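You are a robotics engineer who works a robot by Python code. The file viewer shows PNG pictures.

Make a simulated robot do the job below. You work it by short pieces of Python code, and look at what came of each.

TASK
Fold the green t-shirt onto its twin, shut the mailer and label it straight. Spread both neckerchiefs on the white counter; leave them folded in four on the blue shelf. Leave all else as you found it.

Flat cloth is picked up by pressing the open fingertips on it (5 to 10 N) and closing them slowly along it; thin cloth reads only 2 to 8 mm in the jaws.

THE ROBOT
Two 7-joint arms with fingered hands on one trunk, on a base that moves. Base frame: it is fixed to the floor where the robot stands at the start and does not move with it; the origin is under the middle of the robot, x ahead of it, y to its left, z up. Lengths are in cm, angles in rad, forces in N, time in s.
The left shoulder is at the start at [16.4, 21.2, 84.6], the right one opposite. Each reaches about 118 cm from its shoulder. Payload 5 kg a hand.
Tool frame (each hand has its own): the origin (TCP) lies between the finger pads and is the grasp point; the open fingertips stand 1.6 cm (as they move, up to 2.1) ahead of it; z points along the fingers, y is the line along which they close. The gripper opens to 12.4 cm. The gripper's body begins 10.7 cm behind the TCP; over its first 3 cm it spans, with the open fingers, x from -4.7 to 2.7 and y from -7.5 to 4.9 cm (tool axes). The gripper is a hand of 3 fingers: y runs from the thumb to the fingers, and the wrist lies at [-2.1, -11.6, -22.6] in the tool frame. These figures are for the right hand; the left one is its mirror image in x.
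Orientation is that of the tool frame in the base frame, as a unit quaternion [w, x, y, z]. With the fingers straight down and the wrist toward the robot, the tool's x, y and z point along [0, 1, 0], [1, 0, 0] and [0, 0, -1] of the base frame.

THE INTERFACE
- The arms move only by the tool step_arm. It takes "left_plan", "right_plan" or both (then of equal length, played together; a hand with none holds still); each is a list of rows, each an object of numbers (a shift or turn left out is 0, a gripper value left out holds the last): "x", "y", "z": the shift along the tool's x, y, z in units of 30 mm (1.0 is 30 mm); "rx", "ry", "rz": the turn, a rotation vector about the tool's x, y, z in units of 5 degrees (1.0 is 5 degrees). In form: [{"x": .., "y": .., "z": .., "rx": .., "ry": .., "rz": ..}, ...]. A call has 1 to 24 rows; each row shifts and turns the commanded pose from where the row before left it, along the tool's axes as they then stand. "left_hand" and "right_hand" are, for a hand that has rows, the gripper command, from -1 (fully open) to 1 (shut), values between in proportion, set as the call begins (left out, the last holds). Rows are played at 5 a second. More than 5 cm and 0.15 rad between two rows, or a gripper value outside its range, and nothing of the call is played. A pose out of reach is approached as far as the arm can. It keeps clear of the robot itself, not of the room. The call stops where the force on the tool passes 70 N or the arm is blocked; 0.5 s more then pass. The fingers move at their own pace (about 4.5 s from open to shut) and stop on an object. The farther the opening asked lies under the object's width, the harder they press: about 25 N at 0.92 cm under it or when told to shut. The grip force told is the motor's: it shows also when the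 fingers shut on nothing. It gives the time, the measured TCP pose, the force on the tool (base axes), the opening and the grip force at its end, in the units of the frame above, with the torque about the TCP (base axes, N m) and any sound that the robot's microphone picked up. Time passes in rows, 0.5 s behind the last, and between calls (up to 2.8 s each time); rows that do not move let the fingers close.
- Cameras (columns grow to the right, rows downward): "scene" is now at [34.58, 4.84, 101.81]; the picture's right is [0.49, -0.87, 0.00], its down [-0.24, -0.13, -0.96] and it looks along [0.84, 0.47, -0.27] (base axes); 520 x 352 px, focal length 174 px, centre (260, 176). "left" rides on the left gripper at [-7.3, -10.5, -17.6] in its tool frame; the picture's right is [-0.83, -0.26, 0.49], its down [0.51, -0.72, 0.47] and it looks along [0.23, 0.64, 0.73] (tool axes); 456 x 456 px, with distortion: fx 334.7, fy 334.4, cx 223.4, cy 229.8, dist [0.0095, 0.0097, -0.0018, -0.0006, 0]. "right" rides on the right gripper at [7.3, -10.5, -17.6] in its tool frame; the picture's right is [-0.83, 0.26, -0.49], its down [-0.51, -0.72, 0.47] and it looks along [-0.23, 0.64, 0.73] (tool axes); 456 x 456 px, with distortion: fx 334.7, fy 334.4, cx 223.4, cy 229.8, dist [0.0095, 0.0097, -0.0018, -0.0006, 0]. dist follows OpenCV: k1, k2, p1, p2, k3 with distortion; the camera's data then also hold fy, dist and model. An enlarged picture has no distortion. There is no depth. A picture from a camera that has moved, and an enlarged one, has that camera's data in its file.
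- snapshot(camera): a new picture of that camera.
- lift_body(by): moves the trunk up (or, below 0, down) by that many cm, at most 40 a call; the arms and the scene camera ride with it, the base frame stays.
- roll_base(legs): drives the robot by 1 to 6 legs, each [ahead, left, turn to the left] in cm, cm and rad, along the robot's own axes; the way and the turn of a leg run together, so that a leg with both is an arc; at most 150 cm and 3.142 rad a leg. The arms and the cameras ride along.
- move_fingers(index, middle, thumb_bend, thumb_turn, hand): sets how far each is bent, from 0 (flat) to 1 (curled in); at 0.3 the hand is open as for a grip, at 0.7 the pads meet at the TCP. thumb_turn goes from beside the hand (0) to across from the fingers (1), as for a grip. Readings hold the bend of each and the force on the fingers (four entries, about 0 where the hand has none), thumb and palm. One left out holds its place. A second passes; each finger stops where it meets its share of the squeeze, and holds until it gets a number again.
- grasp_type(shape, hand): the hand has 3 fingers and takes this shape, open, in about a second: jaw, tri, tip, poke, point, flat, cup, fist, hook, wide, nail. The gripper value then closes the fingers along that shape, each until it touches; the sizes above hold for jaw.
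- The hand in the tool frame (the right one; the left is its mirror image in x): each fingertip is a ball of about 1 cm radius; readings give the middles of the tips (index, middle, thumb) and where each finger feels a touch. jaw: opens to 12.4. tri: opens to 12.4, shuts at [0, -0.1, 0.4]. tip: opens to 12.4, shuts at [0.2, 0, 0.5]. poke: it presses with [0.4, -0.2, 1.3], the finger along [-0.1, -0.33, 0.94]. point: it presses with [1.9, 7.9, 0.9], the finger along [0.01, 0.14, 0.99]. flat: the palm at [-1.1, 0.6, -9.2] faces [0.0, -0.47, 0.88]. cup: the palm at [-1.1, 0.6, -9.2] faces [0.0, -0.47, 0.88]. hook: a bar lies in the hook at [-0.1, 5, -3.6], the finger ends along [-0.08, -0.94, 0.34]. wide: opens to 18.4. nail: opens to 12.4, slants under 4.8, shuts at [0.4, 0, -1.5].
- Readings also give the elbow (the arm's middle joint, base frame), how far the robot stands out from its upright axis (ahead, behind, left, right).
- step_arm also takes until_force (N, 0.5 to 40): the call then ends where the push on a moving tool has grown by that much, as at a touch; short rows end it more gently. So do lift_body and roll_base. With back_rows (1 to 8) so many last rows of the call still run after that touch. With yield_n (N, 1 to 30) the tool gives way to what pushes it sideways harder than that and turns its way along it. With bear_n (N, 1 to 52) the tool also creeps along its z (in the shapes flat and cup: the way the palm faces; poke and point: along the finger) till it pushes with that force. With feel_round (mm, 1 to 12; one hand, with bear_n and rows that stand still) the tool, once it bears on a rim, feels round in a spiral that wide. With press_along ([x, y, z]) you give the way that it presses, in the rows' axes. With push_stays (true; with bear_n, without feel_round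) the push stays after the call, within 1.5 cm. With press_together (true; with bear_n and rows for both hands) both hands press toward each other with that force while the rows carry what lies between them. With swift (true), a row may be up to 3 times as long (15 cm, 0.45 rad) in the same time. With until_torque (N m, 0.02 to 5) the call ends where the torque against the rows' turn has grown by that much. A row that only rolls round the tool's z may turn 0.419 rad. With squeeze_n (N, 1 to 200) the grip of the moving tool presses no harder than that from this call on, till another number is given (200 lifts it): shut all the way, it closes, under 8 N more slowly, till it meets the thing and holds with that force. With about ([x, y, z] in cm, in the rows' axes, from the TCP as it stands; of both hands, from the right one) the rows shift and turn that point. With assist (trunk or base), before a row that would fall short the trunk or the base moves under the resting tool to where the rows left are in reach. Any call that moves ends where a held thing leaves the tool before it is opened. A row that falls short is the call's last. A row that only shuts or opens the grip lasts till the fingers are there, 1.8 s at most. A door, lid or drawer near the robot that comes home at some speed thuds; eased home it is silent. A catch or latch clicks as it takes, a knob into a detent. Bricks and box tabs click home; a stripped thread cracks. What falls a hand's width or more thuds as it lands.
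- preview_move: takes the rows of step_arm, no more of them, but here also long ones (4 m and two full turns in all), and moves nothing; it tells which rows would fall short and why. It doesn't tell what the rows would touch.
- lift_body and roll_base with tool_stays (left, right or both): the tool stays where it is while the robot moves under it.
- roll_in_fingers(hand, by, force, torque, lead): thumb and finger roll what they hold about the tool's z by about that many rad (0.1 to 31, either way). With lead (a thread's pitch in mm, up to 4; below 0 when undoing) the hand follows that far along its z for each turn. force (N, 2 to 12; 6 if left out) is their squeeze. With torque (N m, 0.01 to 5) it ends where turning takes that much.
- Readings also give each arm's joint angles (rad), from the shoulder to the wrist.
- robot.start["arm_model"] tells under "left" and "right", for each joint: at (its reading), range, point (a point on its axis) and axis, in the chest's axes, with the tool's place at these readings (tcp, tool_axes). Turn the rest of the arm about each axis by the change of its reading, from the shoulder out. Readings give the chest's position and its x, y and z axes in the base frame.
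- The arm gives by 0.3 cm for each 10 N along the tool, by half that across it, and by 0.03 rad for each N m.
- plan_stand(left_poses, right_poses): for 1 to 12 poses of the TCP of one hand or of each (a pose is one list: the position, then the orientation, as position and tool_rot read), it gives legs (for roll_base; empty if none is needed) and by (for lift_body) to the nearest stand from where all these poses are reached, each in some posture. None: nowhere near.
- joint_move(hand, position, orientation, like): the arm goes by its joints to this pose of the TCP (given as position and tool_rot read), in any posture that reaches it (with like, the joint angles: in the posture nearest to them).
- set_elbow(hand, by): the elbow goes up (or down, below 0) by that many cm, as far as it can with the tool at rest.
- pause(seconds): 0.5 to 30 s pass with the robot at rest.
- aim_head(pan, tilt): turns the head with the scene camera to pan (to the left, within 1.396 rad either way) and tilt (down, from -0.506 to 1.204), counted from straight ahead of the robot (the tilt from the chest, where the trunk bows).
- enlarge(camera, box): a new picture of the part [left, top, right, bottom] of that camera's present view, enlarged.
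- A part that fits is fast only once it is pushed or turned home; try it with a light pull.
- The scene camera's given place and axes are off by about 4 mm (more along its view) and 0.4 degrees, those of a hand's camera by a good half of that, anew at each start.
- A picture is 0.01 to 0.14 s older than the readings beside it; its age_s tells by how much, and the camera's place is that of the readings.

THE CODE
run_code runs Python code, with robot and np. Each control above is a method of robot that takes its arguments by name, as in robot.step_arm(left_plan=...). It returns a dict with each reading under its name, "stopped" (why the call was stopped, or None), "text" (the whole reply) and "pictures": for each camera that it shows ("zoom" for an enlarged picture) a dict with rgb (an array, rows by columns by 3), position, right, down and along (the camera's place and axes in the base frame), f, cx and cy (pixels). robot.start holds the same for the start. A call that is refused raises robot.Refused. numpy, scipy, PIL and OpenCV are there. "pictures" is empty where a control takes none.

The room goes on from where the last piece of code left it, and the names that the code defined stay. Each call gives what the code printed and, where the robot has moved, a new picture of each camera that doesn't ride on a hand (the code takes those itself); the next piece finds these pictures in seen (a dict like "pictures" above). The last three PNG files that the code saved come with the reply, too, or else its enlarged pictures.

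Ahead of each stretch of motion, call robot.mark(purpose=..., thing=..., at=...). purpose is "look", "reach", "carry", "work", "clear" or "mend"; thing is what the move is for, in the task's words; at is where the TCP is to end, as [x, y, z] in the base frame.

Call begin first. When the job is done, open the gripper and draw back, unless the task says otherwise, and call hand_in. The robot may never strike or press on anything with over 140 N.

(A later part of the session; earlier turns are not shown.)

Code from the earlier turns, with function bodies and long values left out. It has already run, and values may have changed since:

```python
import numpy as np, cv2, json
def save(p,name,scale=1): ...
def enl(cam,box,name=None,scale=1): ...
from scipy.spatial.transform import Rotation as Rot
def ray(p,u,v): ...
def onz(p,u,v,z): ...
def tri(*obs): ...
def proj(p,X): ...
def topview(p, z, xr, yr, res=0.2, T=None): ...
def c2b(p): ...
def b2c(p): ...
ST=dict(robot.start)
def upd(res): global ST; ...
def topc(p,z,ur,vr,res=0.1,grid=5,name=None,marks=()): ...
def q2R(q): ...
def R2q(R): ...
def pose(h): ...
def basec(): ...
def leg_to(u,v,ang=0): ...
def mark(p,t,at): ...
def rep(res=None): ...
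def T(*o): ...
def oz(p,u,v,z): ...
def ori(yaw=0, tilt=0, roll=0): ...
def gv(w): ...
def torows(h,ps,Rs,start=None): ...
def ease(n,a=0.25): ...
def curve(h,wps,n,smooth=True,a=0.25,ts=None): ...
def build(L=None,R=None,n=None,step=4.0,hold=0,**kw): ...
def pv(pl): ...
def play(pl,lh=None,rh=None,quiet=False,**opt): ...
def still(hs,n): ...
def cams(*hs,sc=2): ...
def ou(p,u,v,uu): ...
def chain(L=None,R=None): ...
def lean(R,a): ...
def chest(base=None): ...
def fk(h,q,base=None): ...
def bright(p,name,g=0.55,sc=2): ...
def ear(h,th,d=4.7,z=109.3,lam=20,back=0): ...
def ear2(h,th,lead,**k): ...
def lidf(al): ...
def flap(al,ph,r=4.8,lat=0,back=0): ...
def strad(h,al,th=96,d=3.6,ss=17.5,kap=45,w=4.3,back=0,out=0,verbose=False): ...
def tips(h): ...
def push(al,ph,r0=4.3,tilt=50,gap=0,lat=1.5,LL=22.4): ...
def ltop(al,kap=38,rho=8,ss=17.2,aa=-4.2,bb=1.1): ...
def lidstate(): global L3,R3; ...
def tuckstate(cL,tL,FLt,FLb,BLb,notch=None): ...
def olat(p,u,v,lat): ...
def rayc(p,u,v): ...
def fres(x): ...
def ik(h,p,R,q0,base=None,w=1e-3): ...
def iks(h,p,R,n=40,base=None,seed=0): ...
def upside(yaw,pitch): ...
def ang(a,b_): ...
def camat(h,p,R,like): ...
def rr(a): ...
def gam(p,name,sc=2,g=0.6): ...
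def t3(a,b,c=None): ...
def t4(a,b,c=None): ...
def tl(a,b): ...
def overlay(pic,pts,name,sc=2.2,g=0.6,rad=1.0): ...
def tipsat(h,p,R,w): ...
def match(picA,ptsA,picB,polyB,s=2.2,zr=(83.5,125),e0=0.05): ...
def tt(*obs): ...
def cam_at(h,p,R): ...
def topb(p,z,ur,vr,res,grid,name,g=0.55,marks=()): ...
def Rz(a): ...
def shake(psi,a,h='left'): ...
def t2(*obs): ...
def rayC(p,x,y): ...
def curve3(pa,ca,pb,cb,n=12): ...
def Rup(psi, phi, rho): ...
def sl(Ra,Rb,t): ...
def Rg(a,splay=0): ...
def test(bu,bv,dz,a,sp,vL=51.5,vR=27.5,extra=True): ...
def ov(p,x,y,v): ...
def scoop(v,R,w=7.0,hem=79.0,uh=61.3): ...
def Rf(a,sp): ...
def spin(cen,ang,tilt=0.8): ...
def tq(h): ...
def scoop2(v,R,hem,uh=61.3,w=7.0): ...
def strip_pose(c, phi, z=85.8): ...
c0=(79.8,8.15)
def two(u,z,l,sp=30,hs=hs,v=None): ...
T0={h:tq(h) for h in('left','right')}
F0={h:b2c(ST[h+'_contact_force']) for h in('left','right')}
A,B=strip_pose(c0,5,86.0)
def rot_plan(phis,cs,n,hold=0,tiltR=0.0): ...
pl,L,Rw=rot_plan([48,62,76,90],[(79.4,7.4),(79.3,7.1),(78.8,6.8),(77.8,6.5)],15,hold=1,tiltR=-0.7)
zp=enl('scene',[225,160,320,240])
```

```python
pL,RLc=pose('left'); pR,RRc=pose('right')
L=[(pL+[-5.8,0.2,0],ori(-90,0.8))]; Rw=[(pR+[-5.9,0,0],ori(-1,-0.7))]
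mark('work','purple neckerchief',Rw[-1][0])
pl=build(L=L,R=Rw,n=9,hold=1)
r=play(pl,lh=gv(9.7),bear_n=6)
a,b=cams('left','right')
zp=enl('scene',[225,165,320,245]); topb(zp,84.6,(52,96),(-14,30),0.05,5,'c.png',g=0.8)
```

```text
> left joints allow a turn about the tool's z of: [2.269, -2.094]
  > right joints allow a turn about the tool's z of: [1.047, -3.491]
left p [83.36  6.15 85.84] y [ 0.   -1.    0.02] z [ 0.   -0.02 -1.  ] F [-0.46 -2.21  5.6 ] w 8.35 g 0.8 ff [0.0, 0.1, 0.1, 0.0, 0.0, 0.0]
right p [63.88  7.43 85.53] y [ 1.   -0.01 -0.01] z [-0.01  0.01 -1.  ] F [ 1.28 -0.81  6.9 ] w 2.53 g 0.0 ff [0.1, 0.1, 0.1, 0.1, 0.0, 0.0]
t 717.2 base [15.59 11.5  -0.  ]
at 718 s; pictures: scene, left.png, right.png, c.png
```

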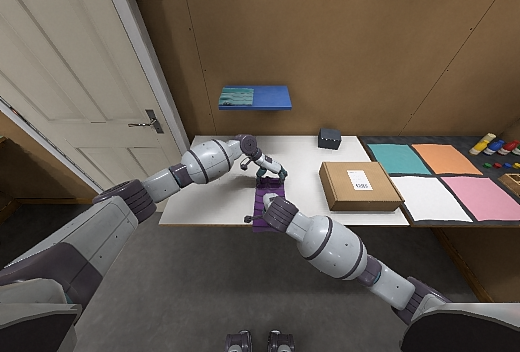

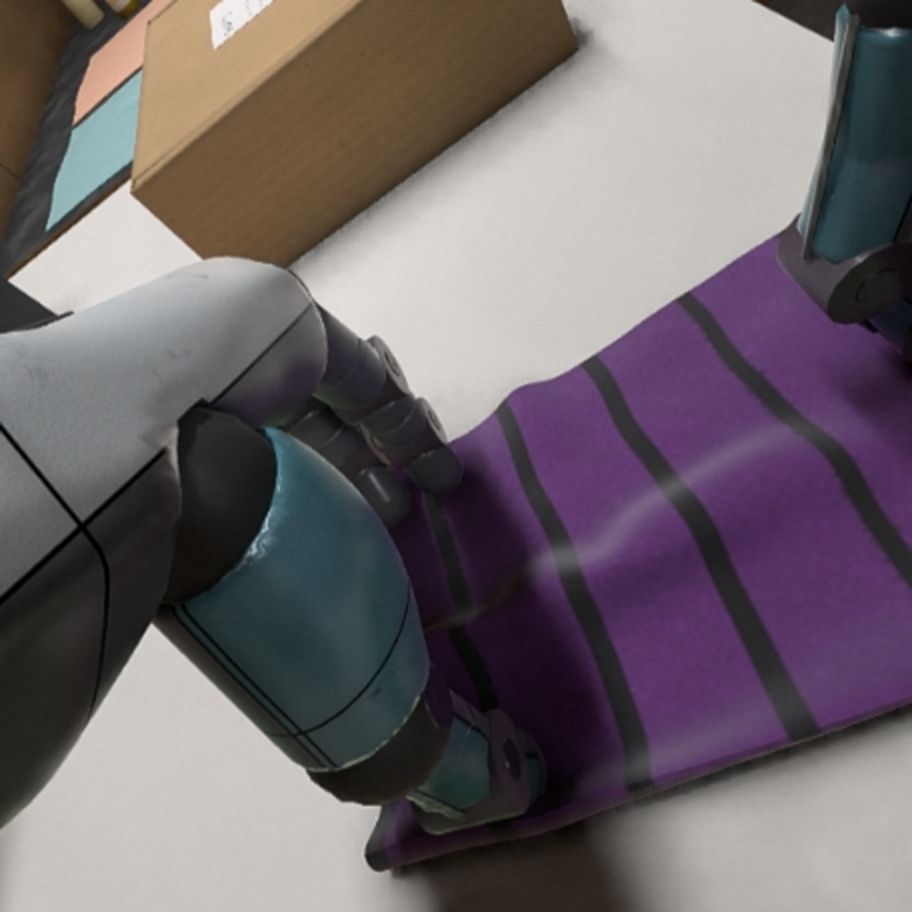

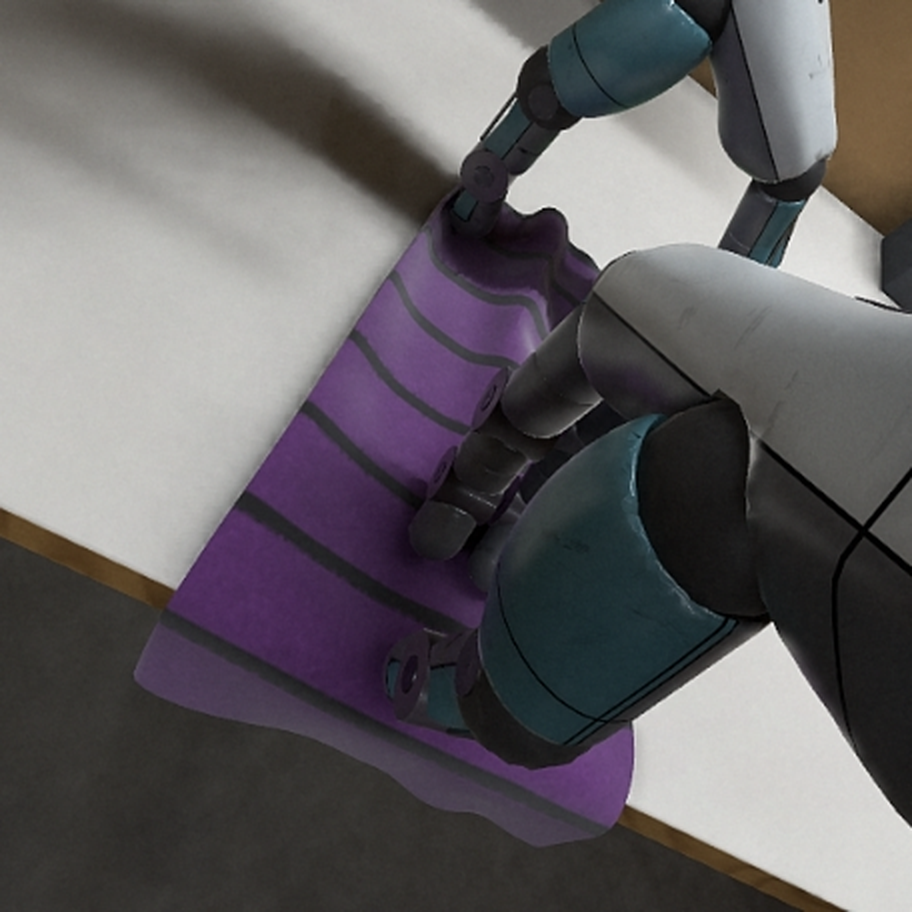

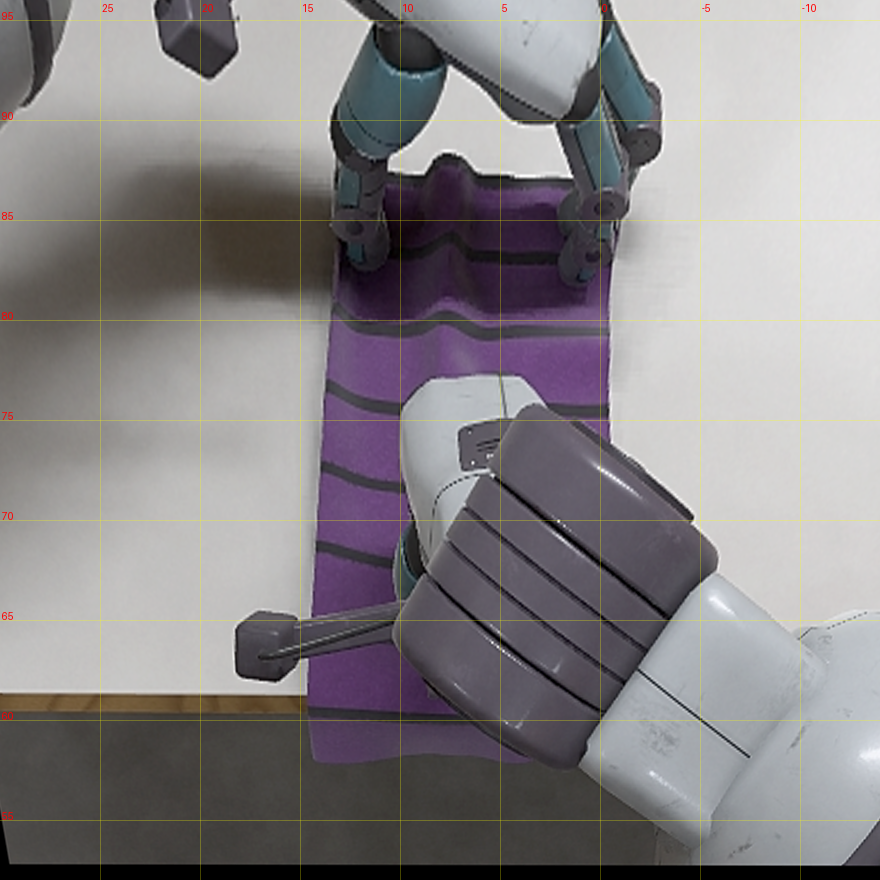

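```python
print(oz(b,168/2,606/2,84.3),oz(b,624/2,806/2,84.3))
pL,RLc=pose('left'); pR,RRc=pose('right')
mark('reach','purple neckerchief',[54,12,82])
pl=build(L=[(pL+[0,0,2.5],RLc)],R=[(pR+[0,0,2.5],RRc)],n=2)
r=play(pl,quiet=True)
v0=6.6; hs=5.2; SP=22
RL2=Rf(113,-SP); RR2=Rf(113,SP)
L=[(np.array([74,13,93.5]),ori(-50,0)@Rot.from_euler('y',-8,degrees=True).as_matrix()),(np.array([62,17,94]),Rz(-15)@Rf(22,-16)),(np.array([54,15,88.5]),Rf(55,-SP)),(np.array([52.3,13,82.8]),Rf(82,-SP)),(np.array([53.5,v0+hs+0.7,80.3]),RL2)]
Rw=[(np.array([61,2,91.5]),Rf(15,10)),(np.array([56,-0.5,91]),Rf(38,18)),(np.array([52.8,-0.5,86.5]),Rf(65,SP)),(np.array([52.3,0.2,82.3]),Rf(88,SP)),(np.array([53.5,v0-hs-0.7,80.3]),RR2)]
pl=build(L=L,R=Rw,step=3.2,hold=1)
pv(pl)
print(tipsat('left',*L[-1],7),tipsat('right',*Rw[-1],7))
```

```text
[60.26 14.83 84.3 ] [60.79 -1.1  84.3 ]
preview 28 rows: every row is in reach
left fingertips at the last pose, as now bent (base frame): [[41.9, 32.0, 85.7], [41.6, 34.4, 86.1], [45.7, 34.7, 75.0]]
right fingertips at the last pose, as now bent (base frame): [[47.3, 23.6, 82.4], [48.9, 21.9, 82.8], [49.4, 23.7, 78.2]]
[[51.88 11.52 84.5 ]
 [52.7  13.75 84.85]
 [55.64 12.35 76.21]] [[51.88  1.68 84.5 ]
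 [52.7  -0.55 84.85]
 [55.64  0.85 76.21]]
at 720 s; pictures: scene
```

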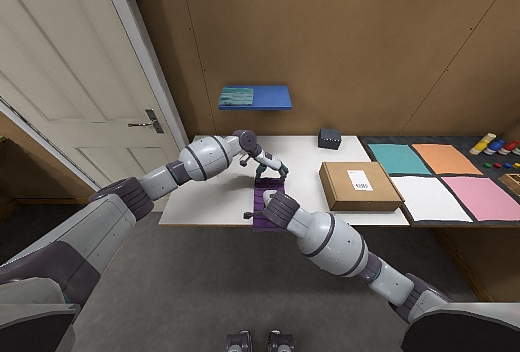

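```python
def clear(h,w,wd,n=40):
    ps,Rs=curve(h,w,n); m=99
    for p,R in zip(ps,Rs):
        for t in tipsat(h,p,R,wd):
            d=np.hypot(max(0,58.5-t[0]),max(0,t[2]-85.0)); m=min(m,d)
    return m
print(clear('left',L,8),clear('right',Rw,7))
if min(clear('left',L,8),clear('right',Rw,7))>1.5:
    r=play(pl,lh=gv(7),rh=gv(7))
    a,b=cams('left','right')
    zp=enl('scene',[235,170,315,250]); gam(zp,'c.png',2,0.8)
```

```text
2.6658803494361223 2.4978849659205054
  > left joints allow a turn about the tool's z of: [2.618, -0.698]
  > right joints allow a turn about the tool's z of: [0.524, -3.142]
left p [53.5  12.55 80.32] y [-0.39  0.01  0.92] z [ 0.85 -0.38  0.36] F [-2.86  2.41  2.2 ] w 7.03 g 0.1 ff [0.1, 0.1, 0.0, 0.1, 0.1, 0.1]
right p [53.41  0.8  80.27] y [-0.39  0.    0.92] z [0.86 0.37 0.36] F [-0.83 -0.61  0.9 ] w 6.94 g 0.0 ff [0.0, 0.0, 0.1, 0.0, 0.0, 0.0]
t 726.8 base [15.59 11.5  -0.  ]
at 727 s; pictures: scene, left.png, right.png, c.png
```

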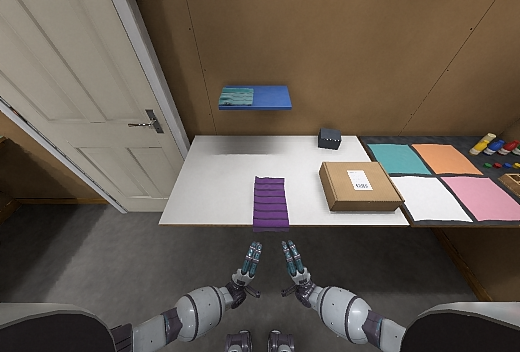

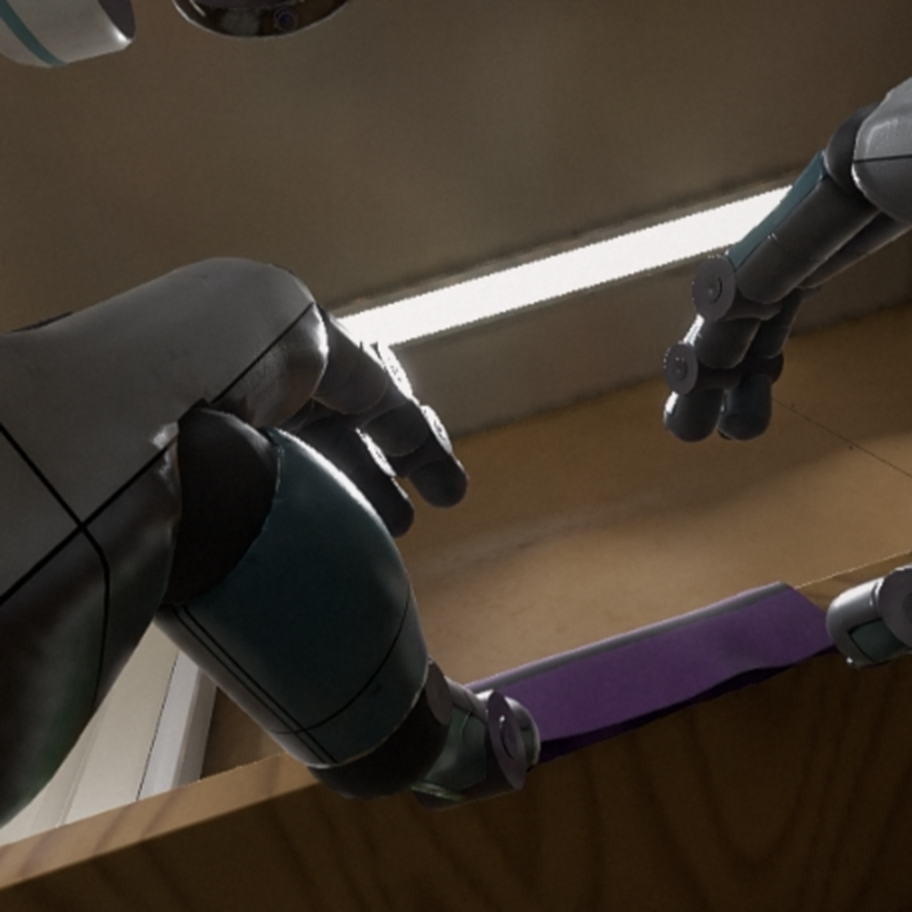

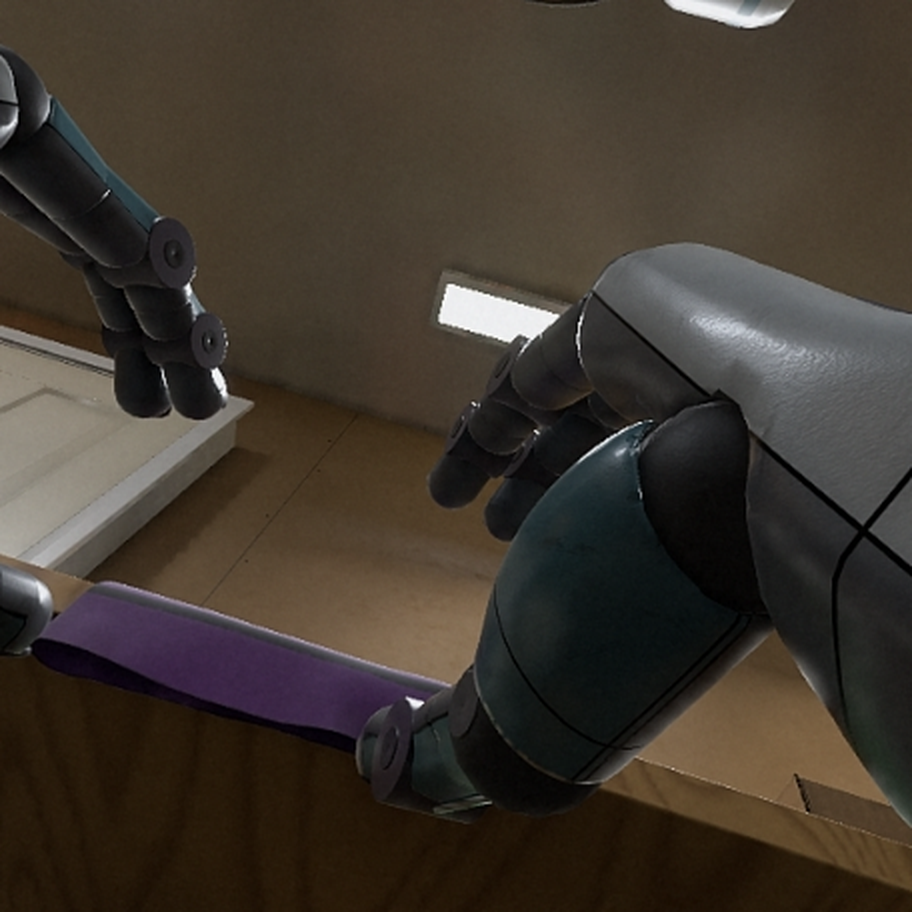

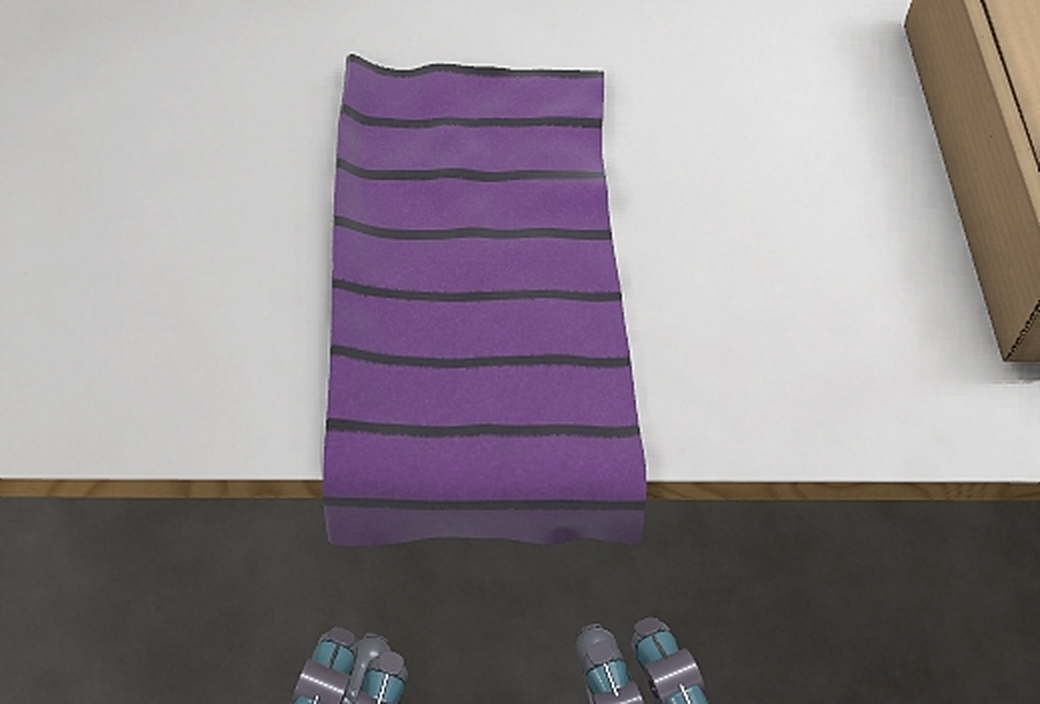

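```python
print('Lcorner',t2((zp,331,543),(b,35,648)))
print('Rcorner',t2((zp,642,542),(a,838,643)))
print(curve3(zp,[(360,545),(400,541),(480,539),(550,544),(610,543)],b,[(35,645),(70,645),(110,657),(170,686),(240,713),(300,728),(355,738)]))
print(curve3(zp,[(400,541),(480,539),(550,544),(610,543)],a,[(540,742),(600,728),(660,708),(720,682),(760,668),(790,665),(835,645)]))
for x,y in [(60,672),(130,690),(240,720),(350,750)]: print('inner',ou(b,x/2,y/2,61.2).round(1))
print('sides',oz(zp,324/2,480/2,84.2),oz(zp,647/2,480/2,84.2),'far',oz(zp,349/2,57/2,85.2),oz(zp,604/2,71/2,84.5))
z1=enl('right',[0,270,200,400]); gam(z1,'a.png',2,0.5)
z2=enl('left',[250,270,456,400]); gam(z2,'b.png',2,0.5)
```

```text
Lcorner (array([60.4, 14.4, 79.2]), array([0.12, 0.12]))
Rcorner (array([60.3, -0.9, 79.8]), array([0.2, 0.2]))
[[60.2 12.9 79.6  0. ]
 [60.4 10.9 79.6  0. ]
 [60.5  6.9 79.5  0. ]
 [60.2  3.4 79.6  0. ]
 [60.1  0.5 80.   2.1]]
[[60.3 10.9 79.7  0.1]
 [60.5  6.9 79.6  0. ]
 [60.2  3.4 79.6  0. ]
 [60.3  0.4 79.6  0. ]]
inner [61.2 13.6 79.2]
inner [61.2 11.  79.4]
inner [61.2  6.8 79.7]
inner [61.2  2.7 80. ]
sides [61.41 14.53 84.2 ] [61.38 -0.94 84.2 ] far [87.39 13.7  85.2 ] [86.88 -1.26 84.5 ]
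at 727 s; pictures: a.png, b.png
```

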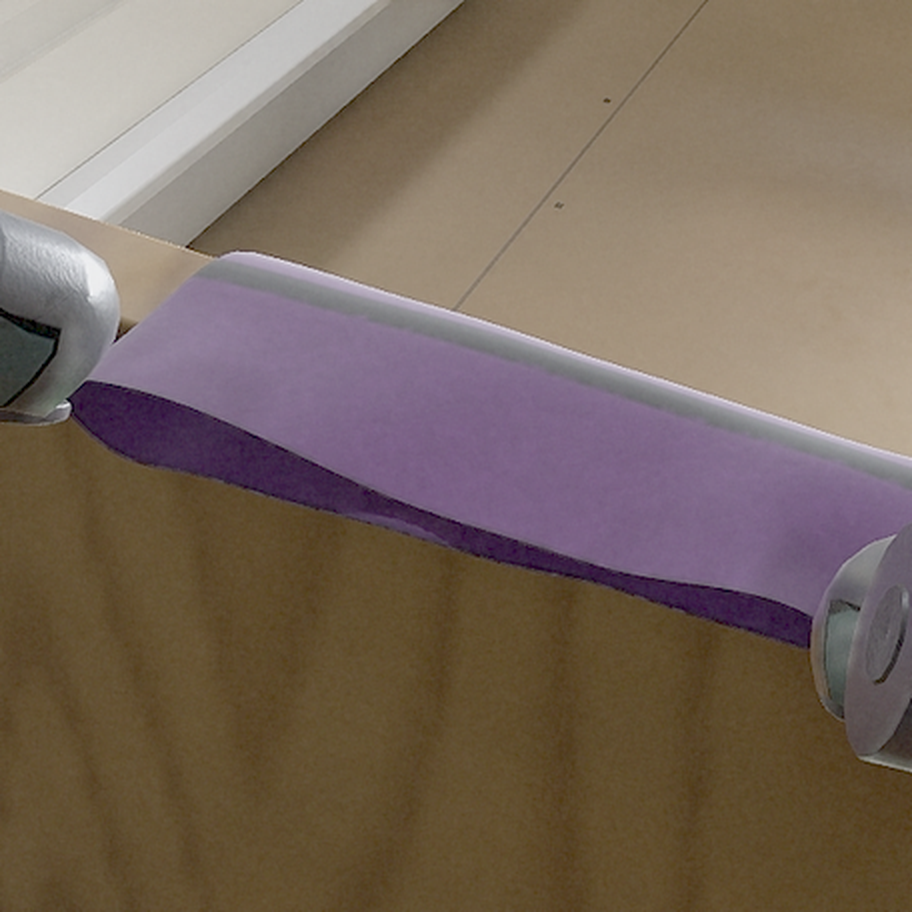

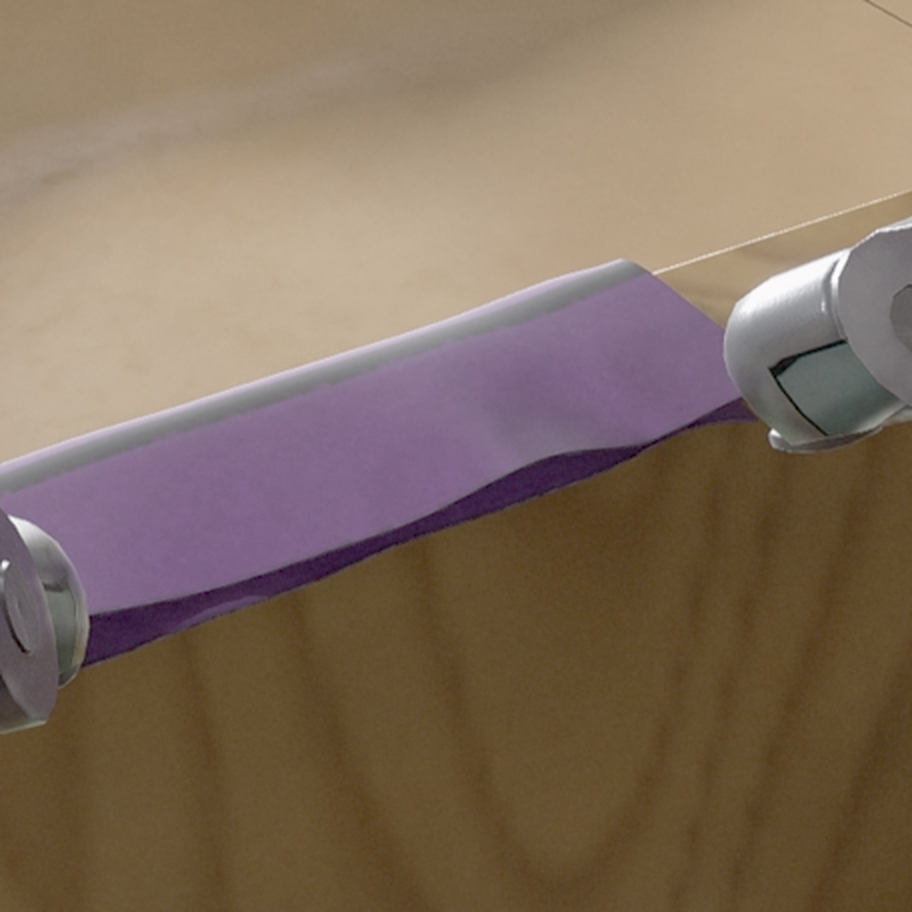

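```python
def scoop3(v,R,w=7.0):
    off=(w/2+1.1)*R[:,1]-0.4*R[:,2]
    th=[(59.0,77.2),(63.2,77.5),(63.3,78.8),(63.0,79.9),(61.0,80.8),(60.1,81.6)]
    return [(np.array([a,v,b])+off,R) for a,b in th]
wl=scoop3(12.0,RL2); wr=scoop3(1.6,RR2)
mark('reach','purple neckerchief',wl[-1][0])
pl=build(L=wl,R=wr,step=1.0)
res=pv(pl)
if 'every row is in reach' in res['text']:
    r=play(pl,quiet=True)
    a,b=cams('left','right'); print(tips('left'),tips('right'))
    zp=enl('scene',[235,180,315,260]); gam(zp,'c.png',2,0.8)
```

```text
preview 22 rows: every row is in reach
left fingertips at the last pose, as now bent (base frame): [[46.5, 33.6, 89.9], [46.3, 36.0, 90.3], [49.5, 36.0, 81.6]]
right fingertips at the last pose, as now bent (base frame): [[50.2, 25.7, 89.9], [52.0, 24.0, 90.2], [54.0, 26.5, 81.7]]
[[56.43 11.18 89.96]
 [57.21 13.41 90.25]
 [60.02 12.06 81.49]] [[56.32  2.53 89.72]
 [57.14  0.18 90.07]
 [60.02  1.71 81.49]]
at 732 s; pictures: scene, left.png, right.png, c.png
```

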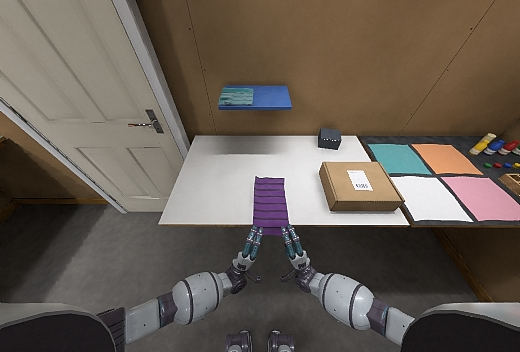

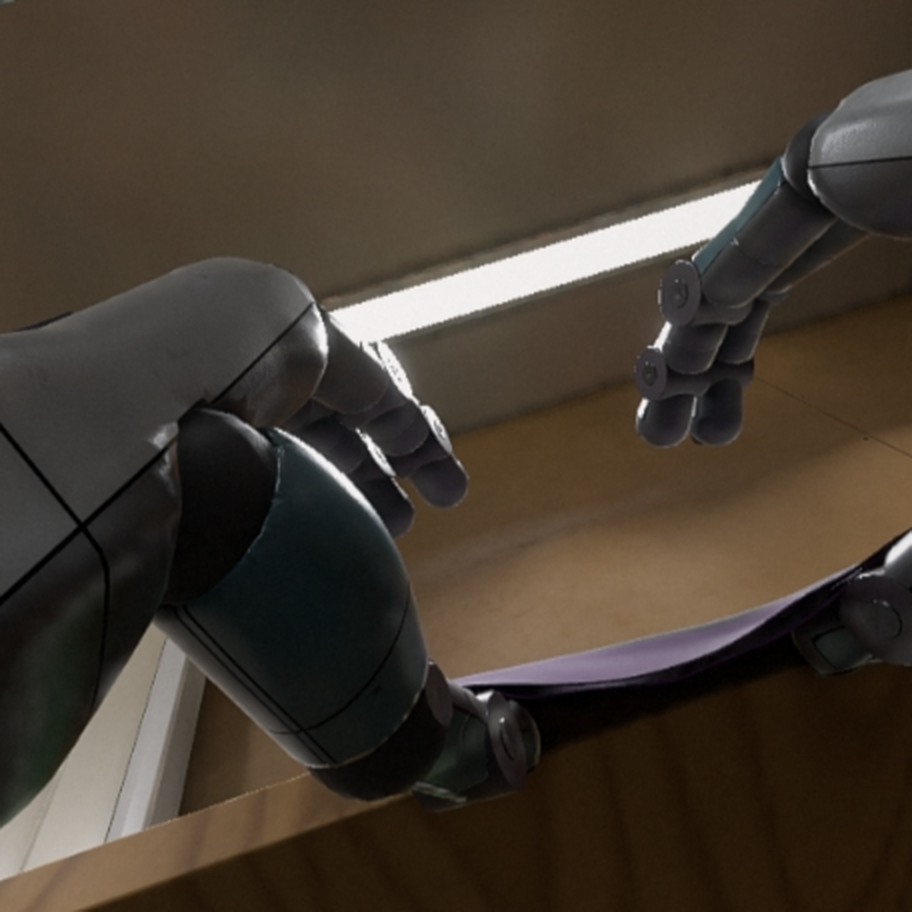

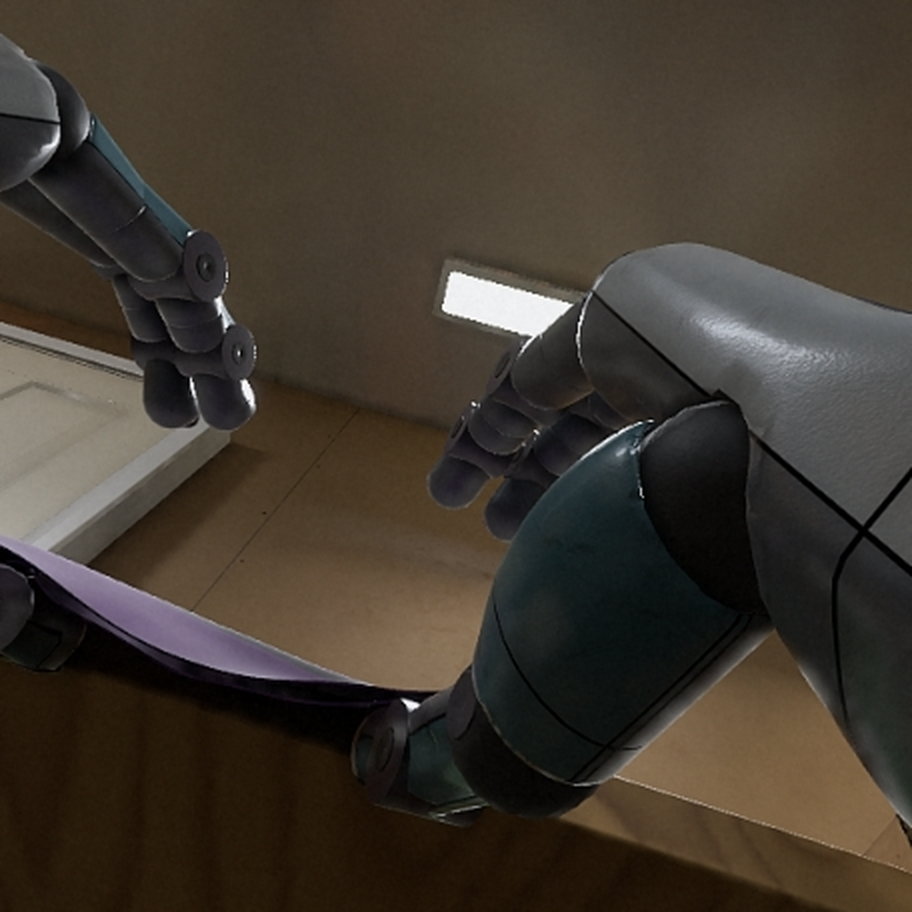

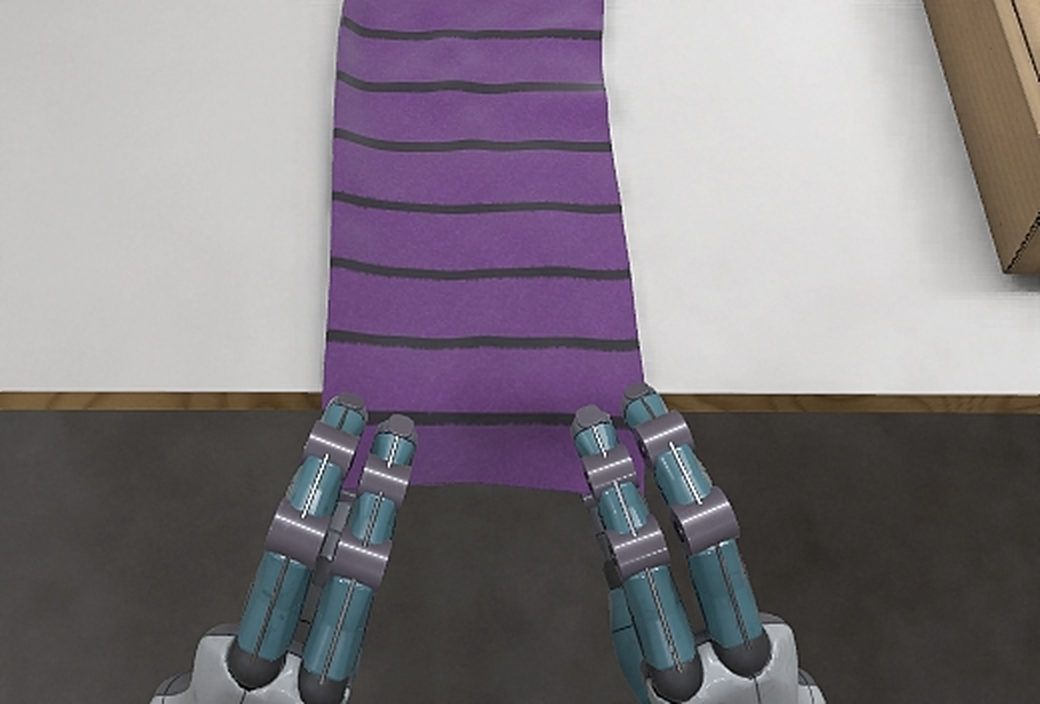

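```python
print(oz(zp,480/2,487/2,81.8))
pL,_=pose('left'); pR,_=pose('right')
L=[(np.array([58.8,pL[1],82.9]),RL2)]; Rw=[(np.array([58.8,pR[1],82.9]),RR2)]
mark('reach','purple neckerchief',L[0][0])
pl=build(L=L,R=Rw,n=13,hold=5)
r=play(pl,lh=1,rh=1)
a,b=cams('left','right'); print(tips('left'),tips('right'))
zp=enl('scene',[235,172,315,252]); gam(zp,'c.png',2,0.8)
```

```text
[57.77  7.09 81.8 ]
  > left joints allow a turn about the tool's z of: [2.793, -0.698]
  > right joints allow a turn about the tool's z of: [0.524, -3.142]
left p [58.76 12.16 82.87] y [-0.39 -0.    0.92] z [ 0.85 -0.38  0.36] F [-2.53  2.15  2.2 ] w 0.0 g 25.6 ff [0.0, 0.1, 0.0, 0.1, 0.0, 0.0]
right p [58.78  1.45 83.03] y [-0.39  0.    0.92] z [0.85 0.37 0.37] F [-3.05  0.08  1.3 ] w 0.0 g 24.4 ff [0.0, 0.0, 0.0, 0.1, 0.0, 0.0]
t 738.9 base [15.59 11.5  -0.  ]
[[58.82 11.2  83.13]
 [59.58 13.4  83.24]
 [59.67 12.1  81.83]] [[58.89  2.29 82.69]
 [59.64  0.04 82.89]
 [59.89  1.5  81.34]]
at 739 s; pictures: scene, left.png, right.png, c.png
```

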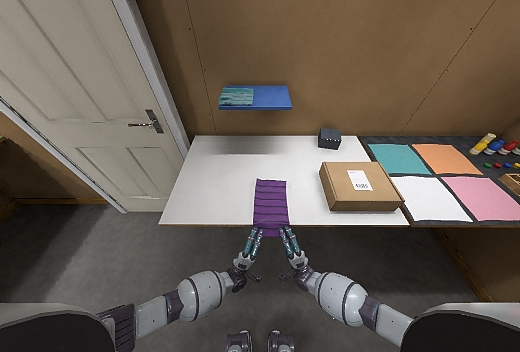

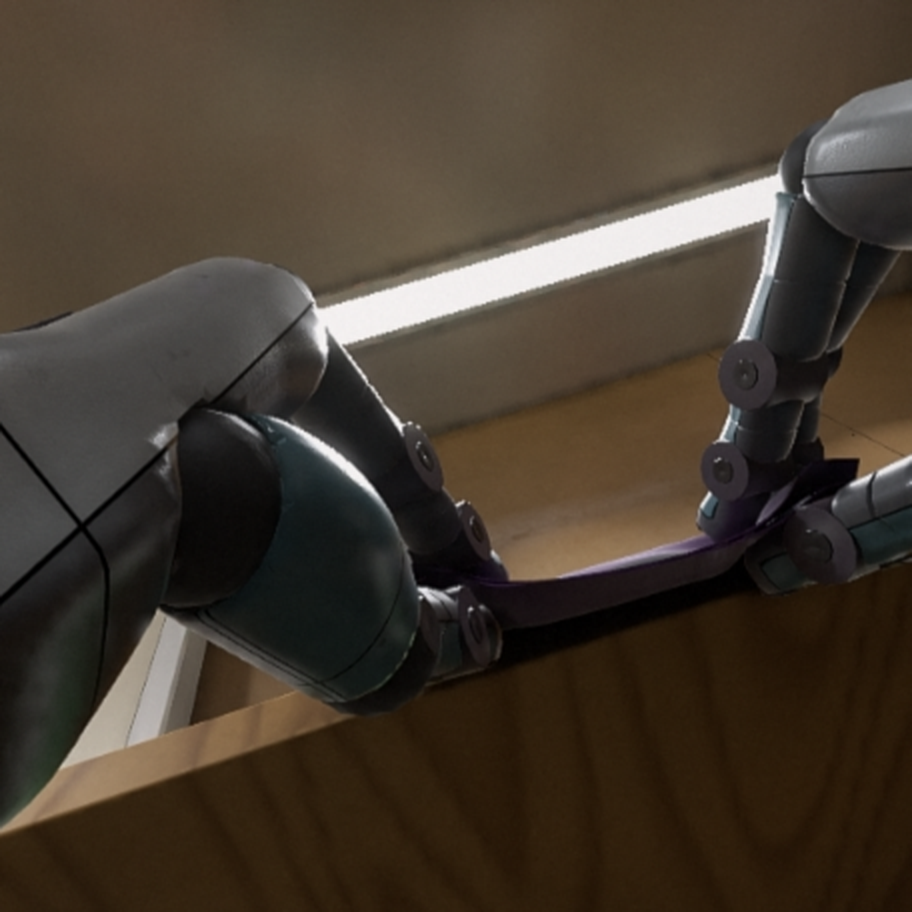

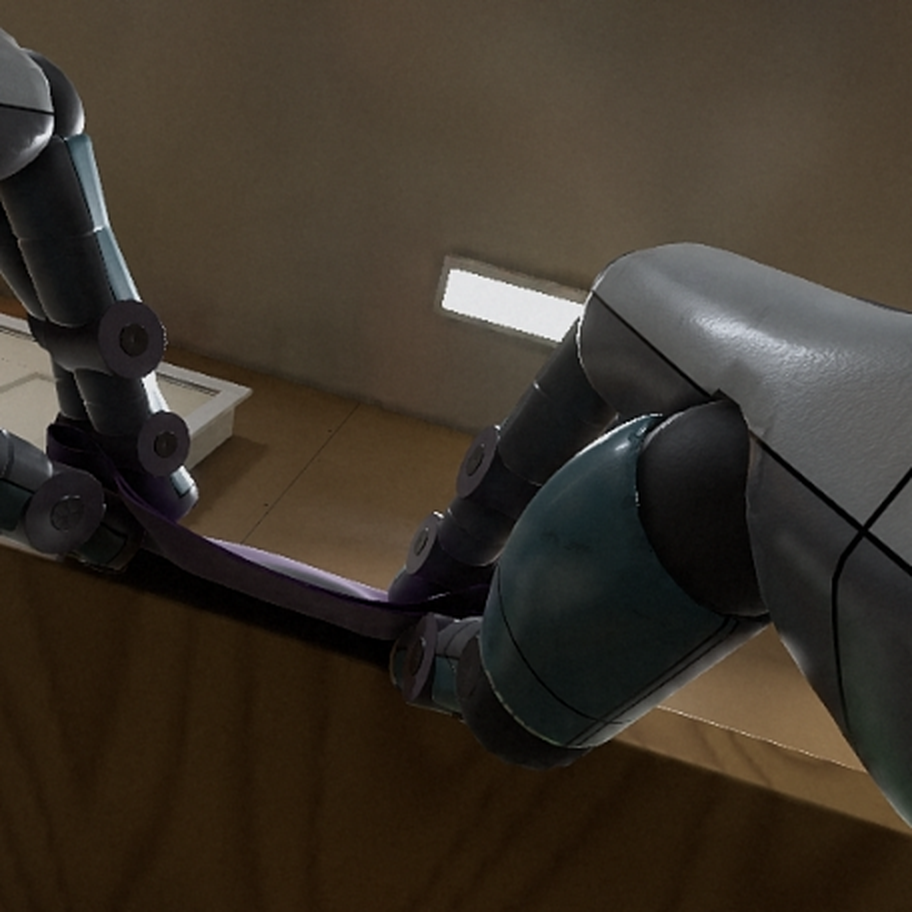

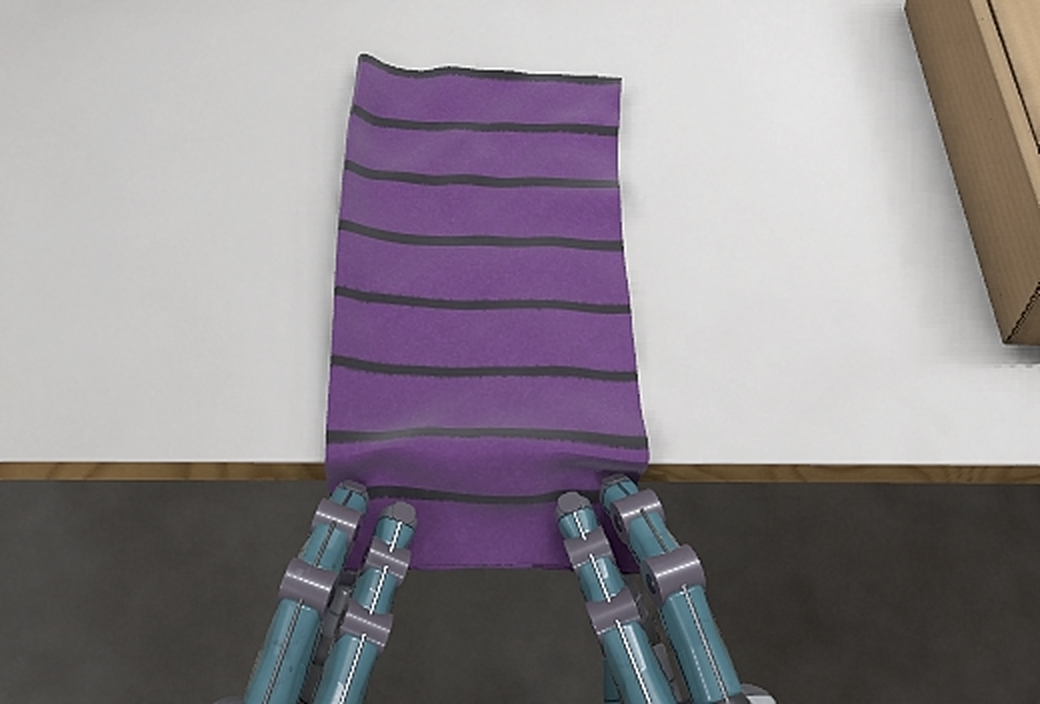

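```python
pL,_=pose('left'); pR,_=pose('right'); HS=(pL[1]-pR[1])/2+0.05; print(HS)
def two(u,z,l,v,sp=22,du=0.0,dz=0.0):
    return (np.array([u+du,v+HS,z+dz]),Rf(l,-sp)),(np.array([u-du,v-HS,z-dz]),Rf(l,sp))
def ws(Q): return dict(L=[q[0] for q in Q],R=[q[1] for q in Q])
Q=[two(58.8,88,98,6.8),two(62.5,98,75,6.7),two(72,108,55,6.5),two(83,117,45,6.3),two(91,130,45,6.1),two(96,140.5,45,6.1)]
pl=build(**ws(Q),step=2.8,hold=2)
res=pv(pl)
chain(**ws(Q+[two(108,140,45,6.1),two(114,135,50,6.1),two(119.5,127,60,6.1),two(113,126,55,6.1),two(107.5,119.5,45,6.1)]))
```

```text
5.405908969609746
preview 38 rows: every row is in reach
left fingertips at the last pose, as now bent (base frame): [[83.1, 49.9, 140.6], [82.5, 52.2, 139.8], [81.9, 50.4, 139.3]]
right fingertips at the last pose, as now bent (base frame): [[86.5, 41.3, 140.3], [87.7, 39.5, 139.7], [86.0, 40.2, 138.9]]
every row is in reach
left fingertips at the last pose, as now bent (base frame): [[93.5, 54.6, 119.6], [93.0, 56.9, 118.8], [92.4, 55.1, 118.3]]
right fingertips at the last pose, as now bent (base frame): [[96.9, 46.2, 119.3], [98.2, 44.3, 118.8], [96.4, 45.0, 117.9]]
at 739 s; pictures: scene
```

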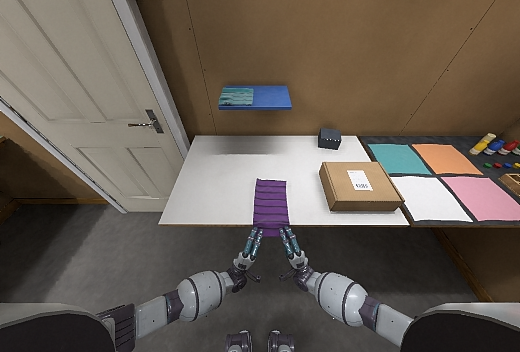

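```python
mark('carry','purple neckerchief',Q[-1][0][0])
r=play(pl)
a,b=cams('left','right')
zp=enl('scene',[215,20,325,125]); gam(zp,'c.png',2,0.7)
```

```text
STOPPED: stopped in row 10 (right hand): the force on the tool passed its limit at 73 N (the readings are from after the stop); the commanded pose is now the measured one
  > left joints allow a turn about the tool's z of: [2.618, -1.222]
  > right joints allow a turn about the tool's z of: [1.047, -2.793]
  > stops so far: 1, the hardest at 73 N
  > stopped in row 10 (right hand): the force on the tool passed its limit at 73 N (the readings are from after the stop); the commanded pose is now the measured one
left p [59.93 12.19 91.78] y [0.01 0.   1.  ] z [ 0.93 -0.37 -0.01] F [-0.84  2.48  2.8 ] w 0.0 g 25.5 ff [0.1, 0.0, 0.0, 0.0, 0.1, 0.0]
right p [60.14  1.32 90.07] y [0.03 0.01 1.  ] z [ 0.93  0.37 -0.03] F [ 0.68 -0.2   1.4 ] w 0.0 g 25.3 ff [0.0, 0.0, 0.1, 0.1, 0.0, 0.1]
t 741.4 base [15.59 11.5  -0.  ]
at 742 s; hardest force stop 73 N; pictures: scene, left.png, right.png, c.png
```

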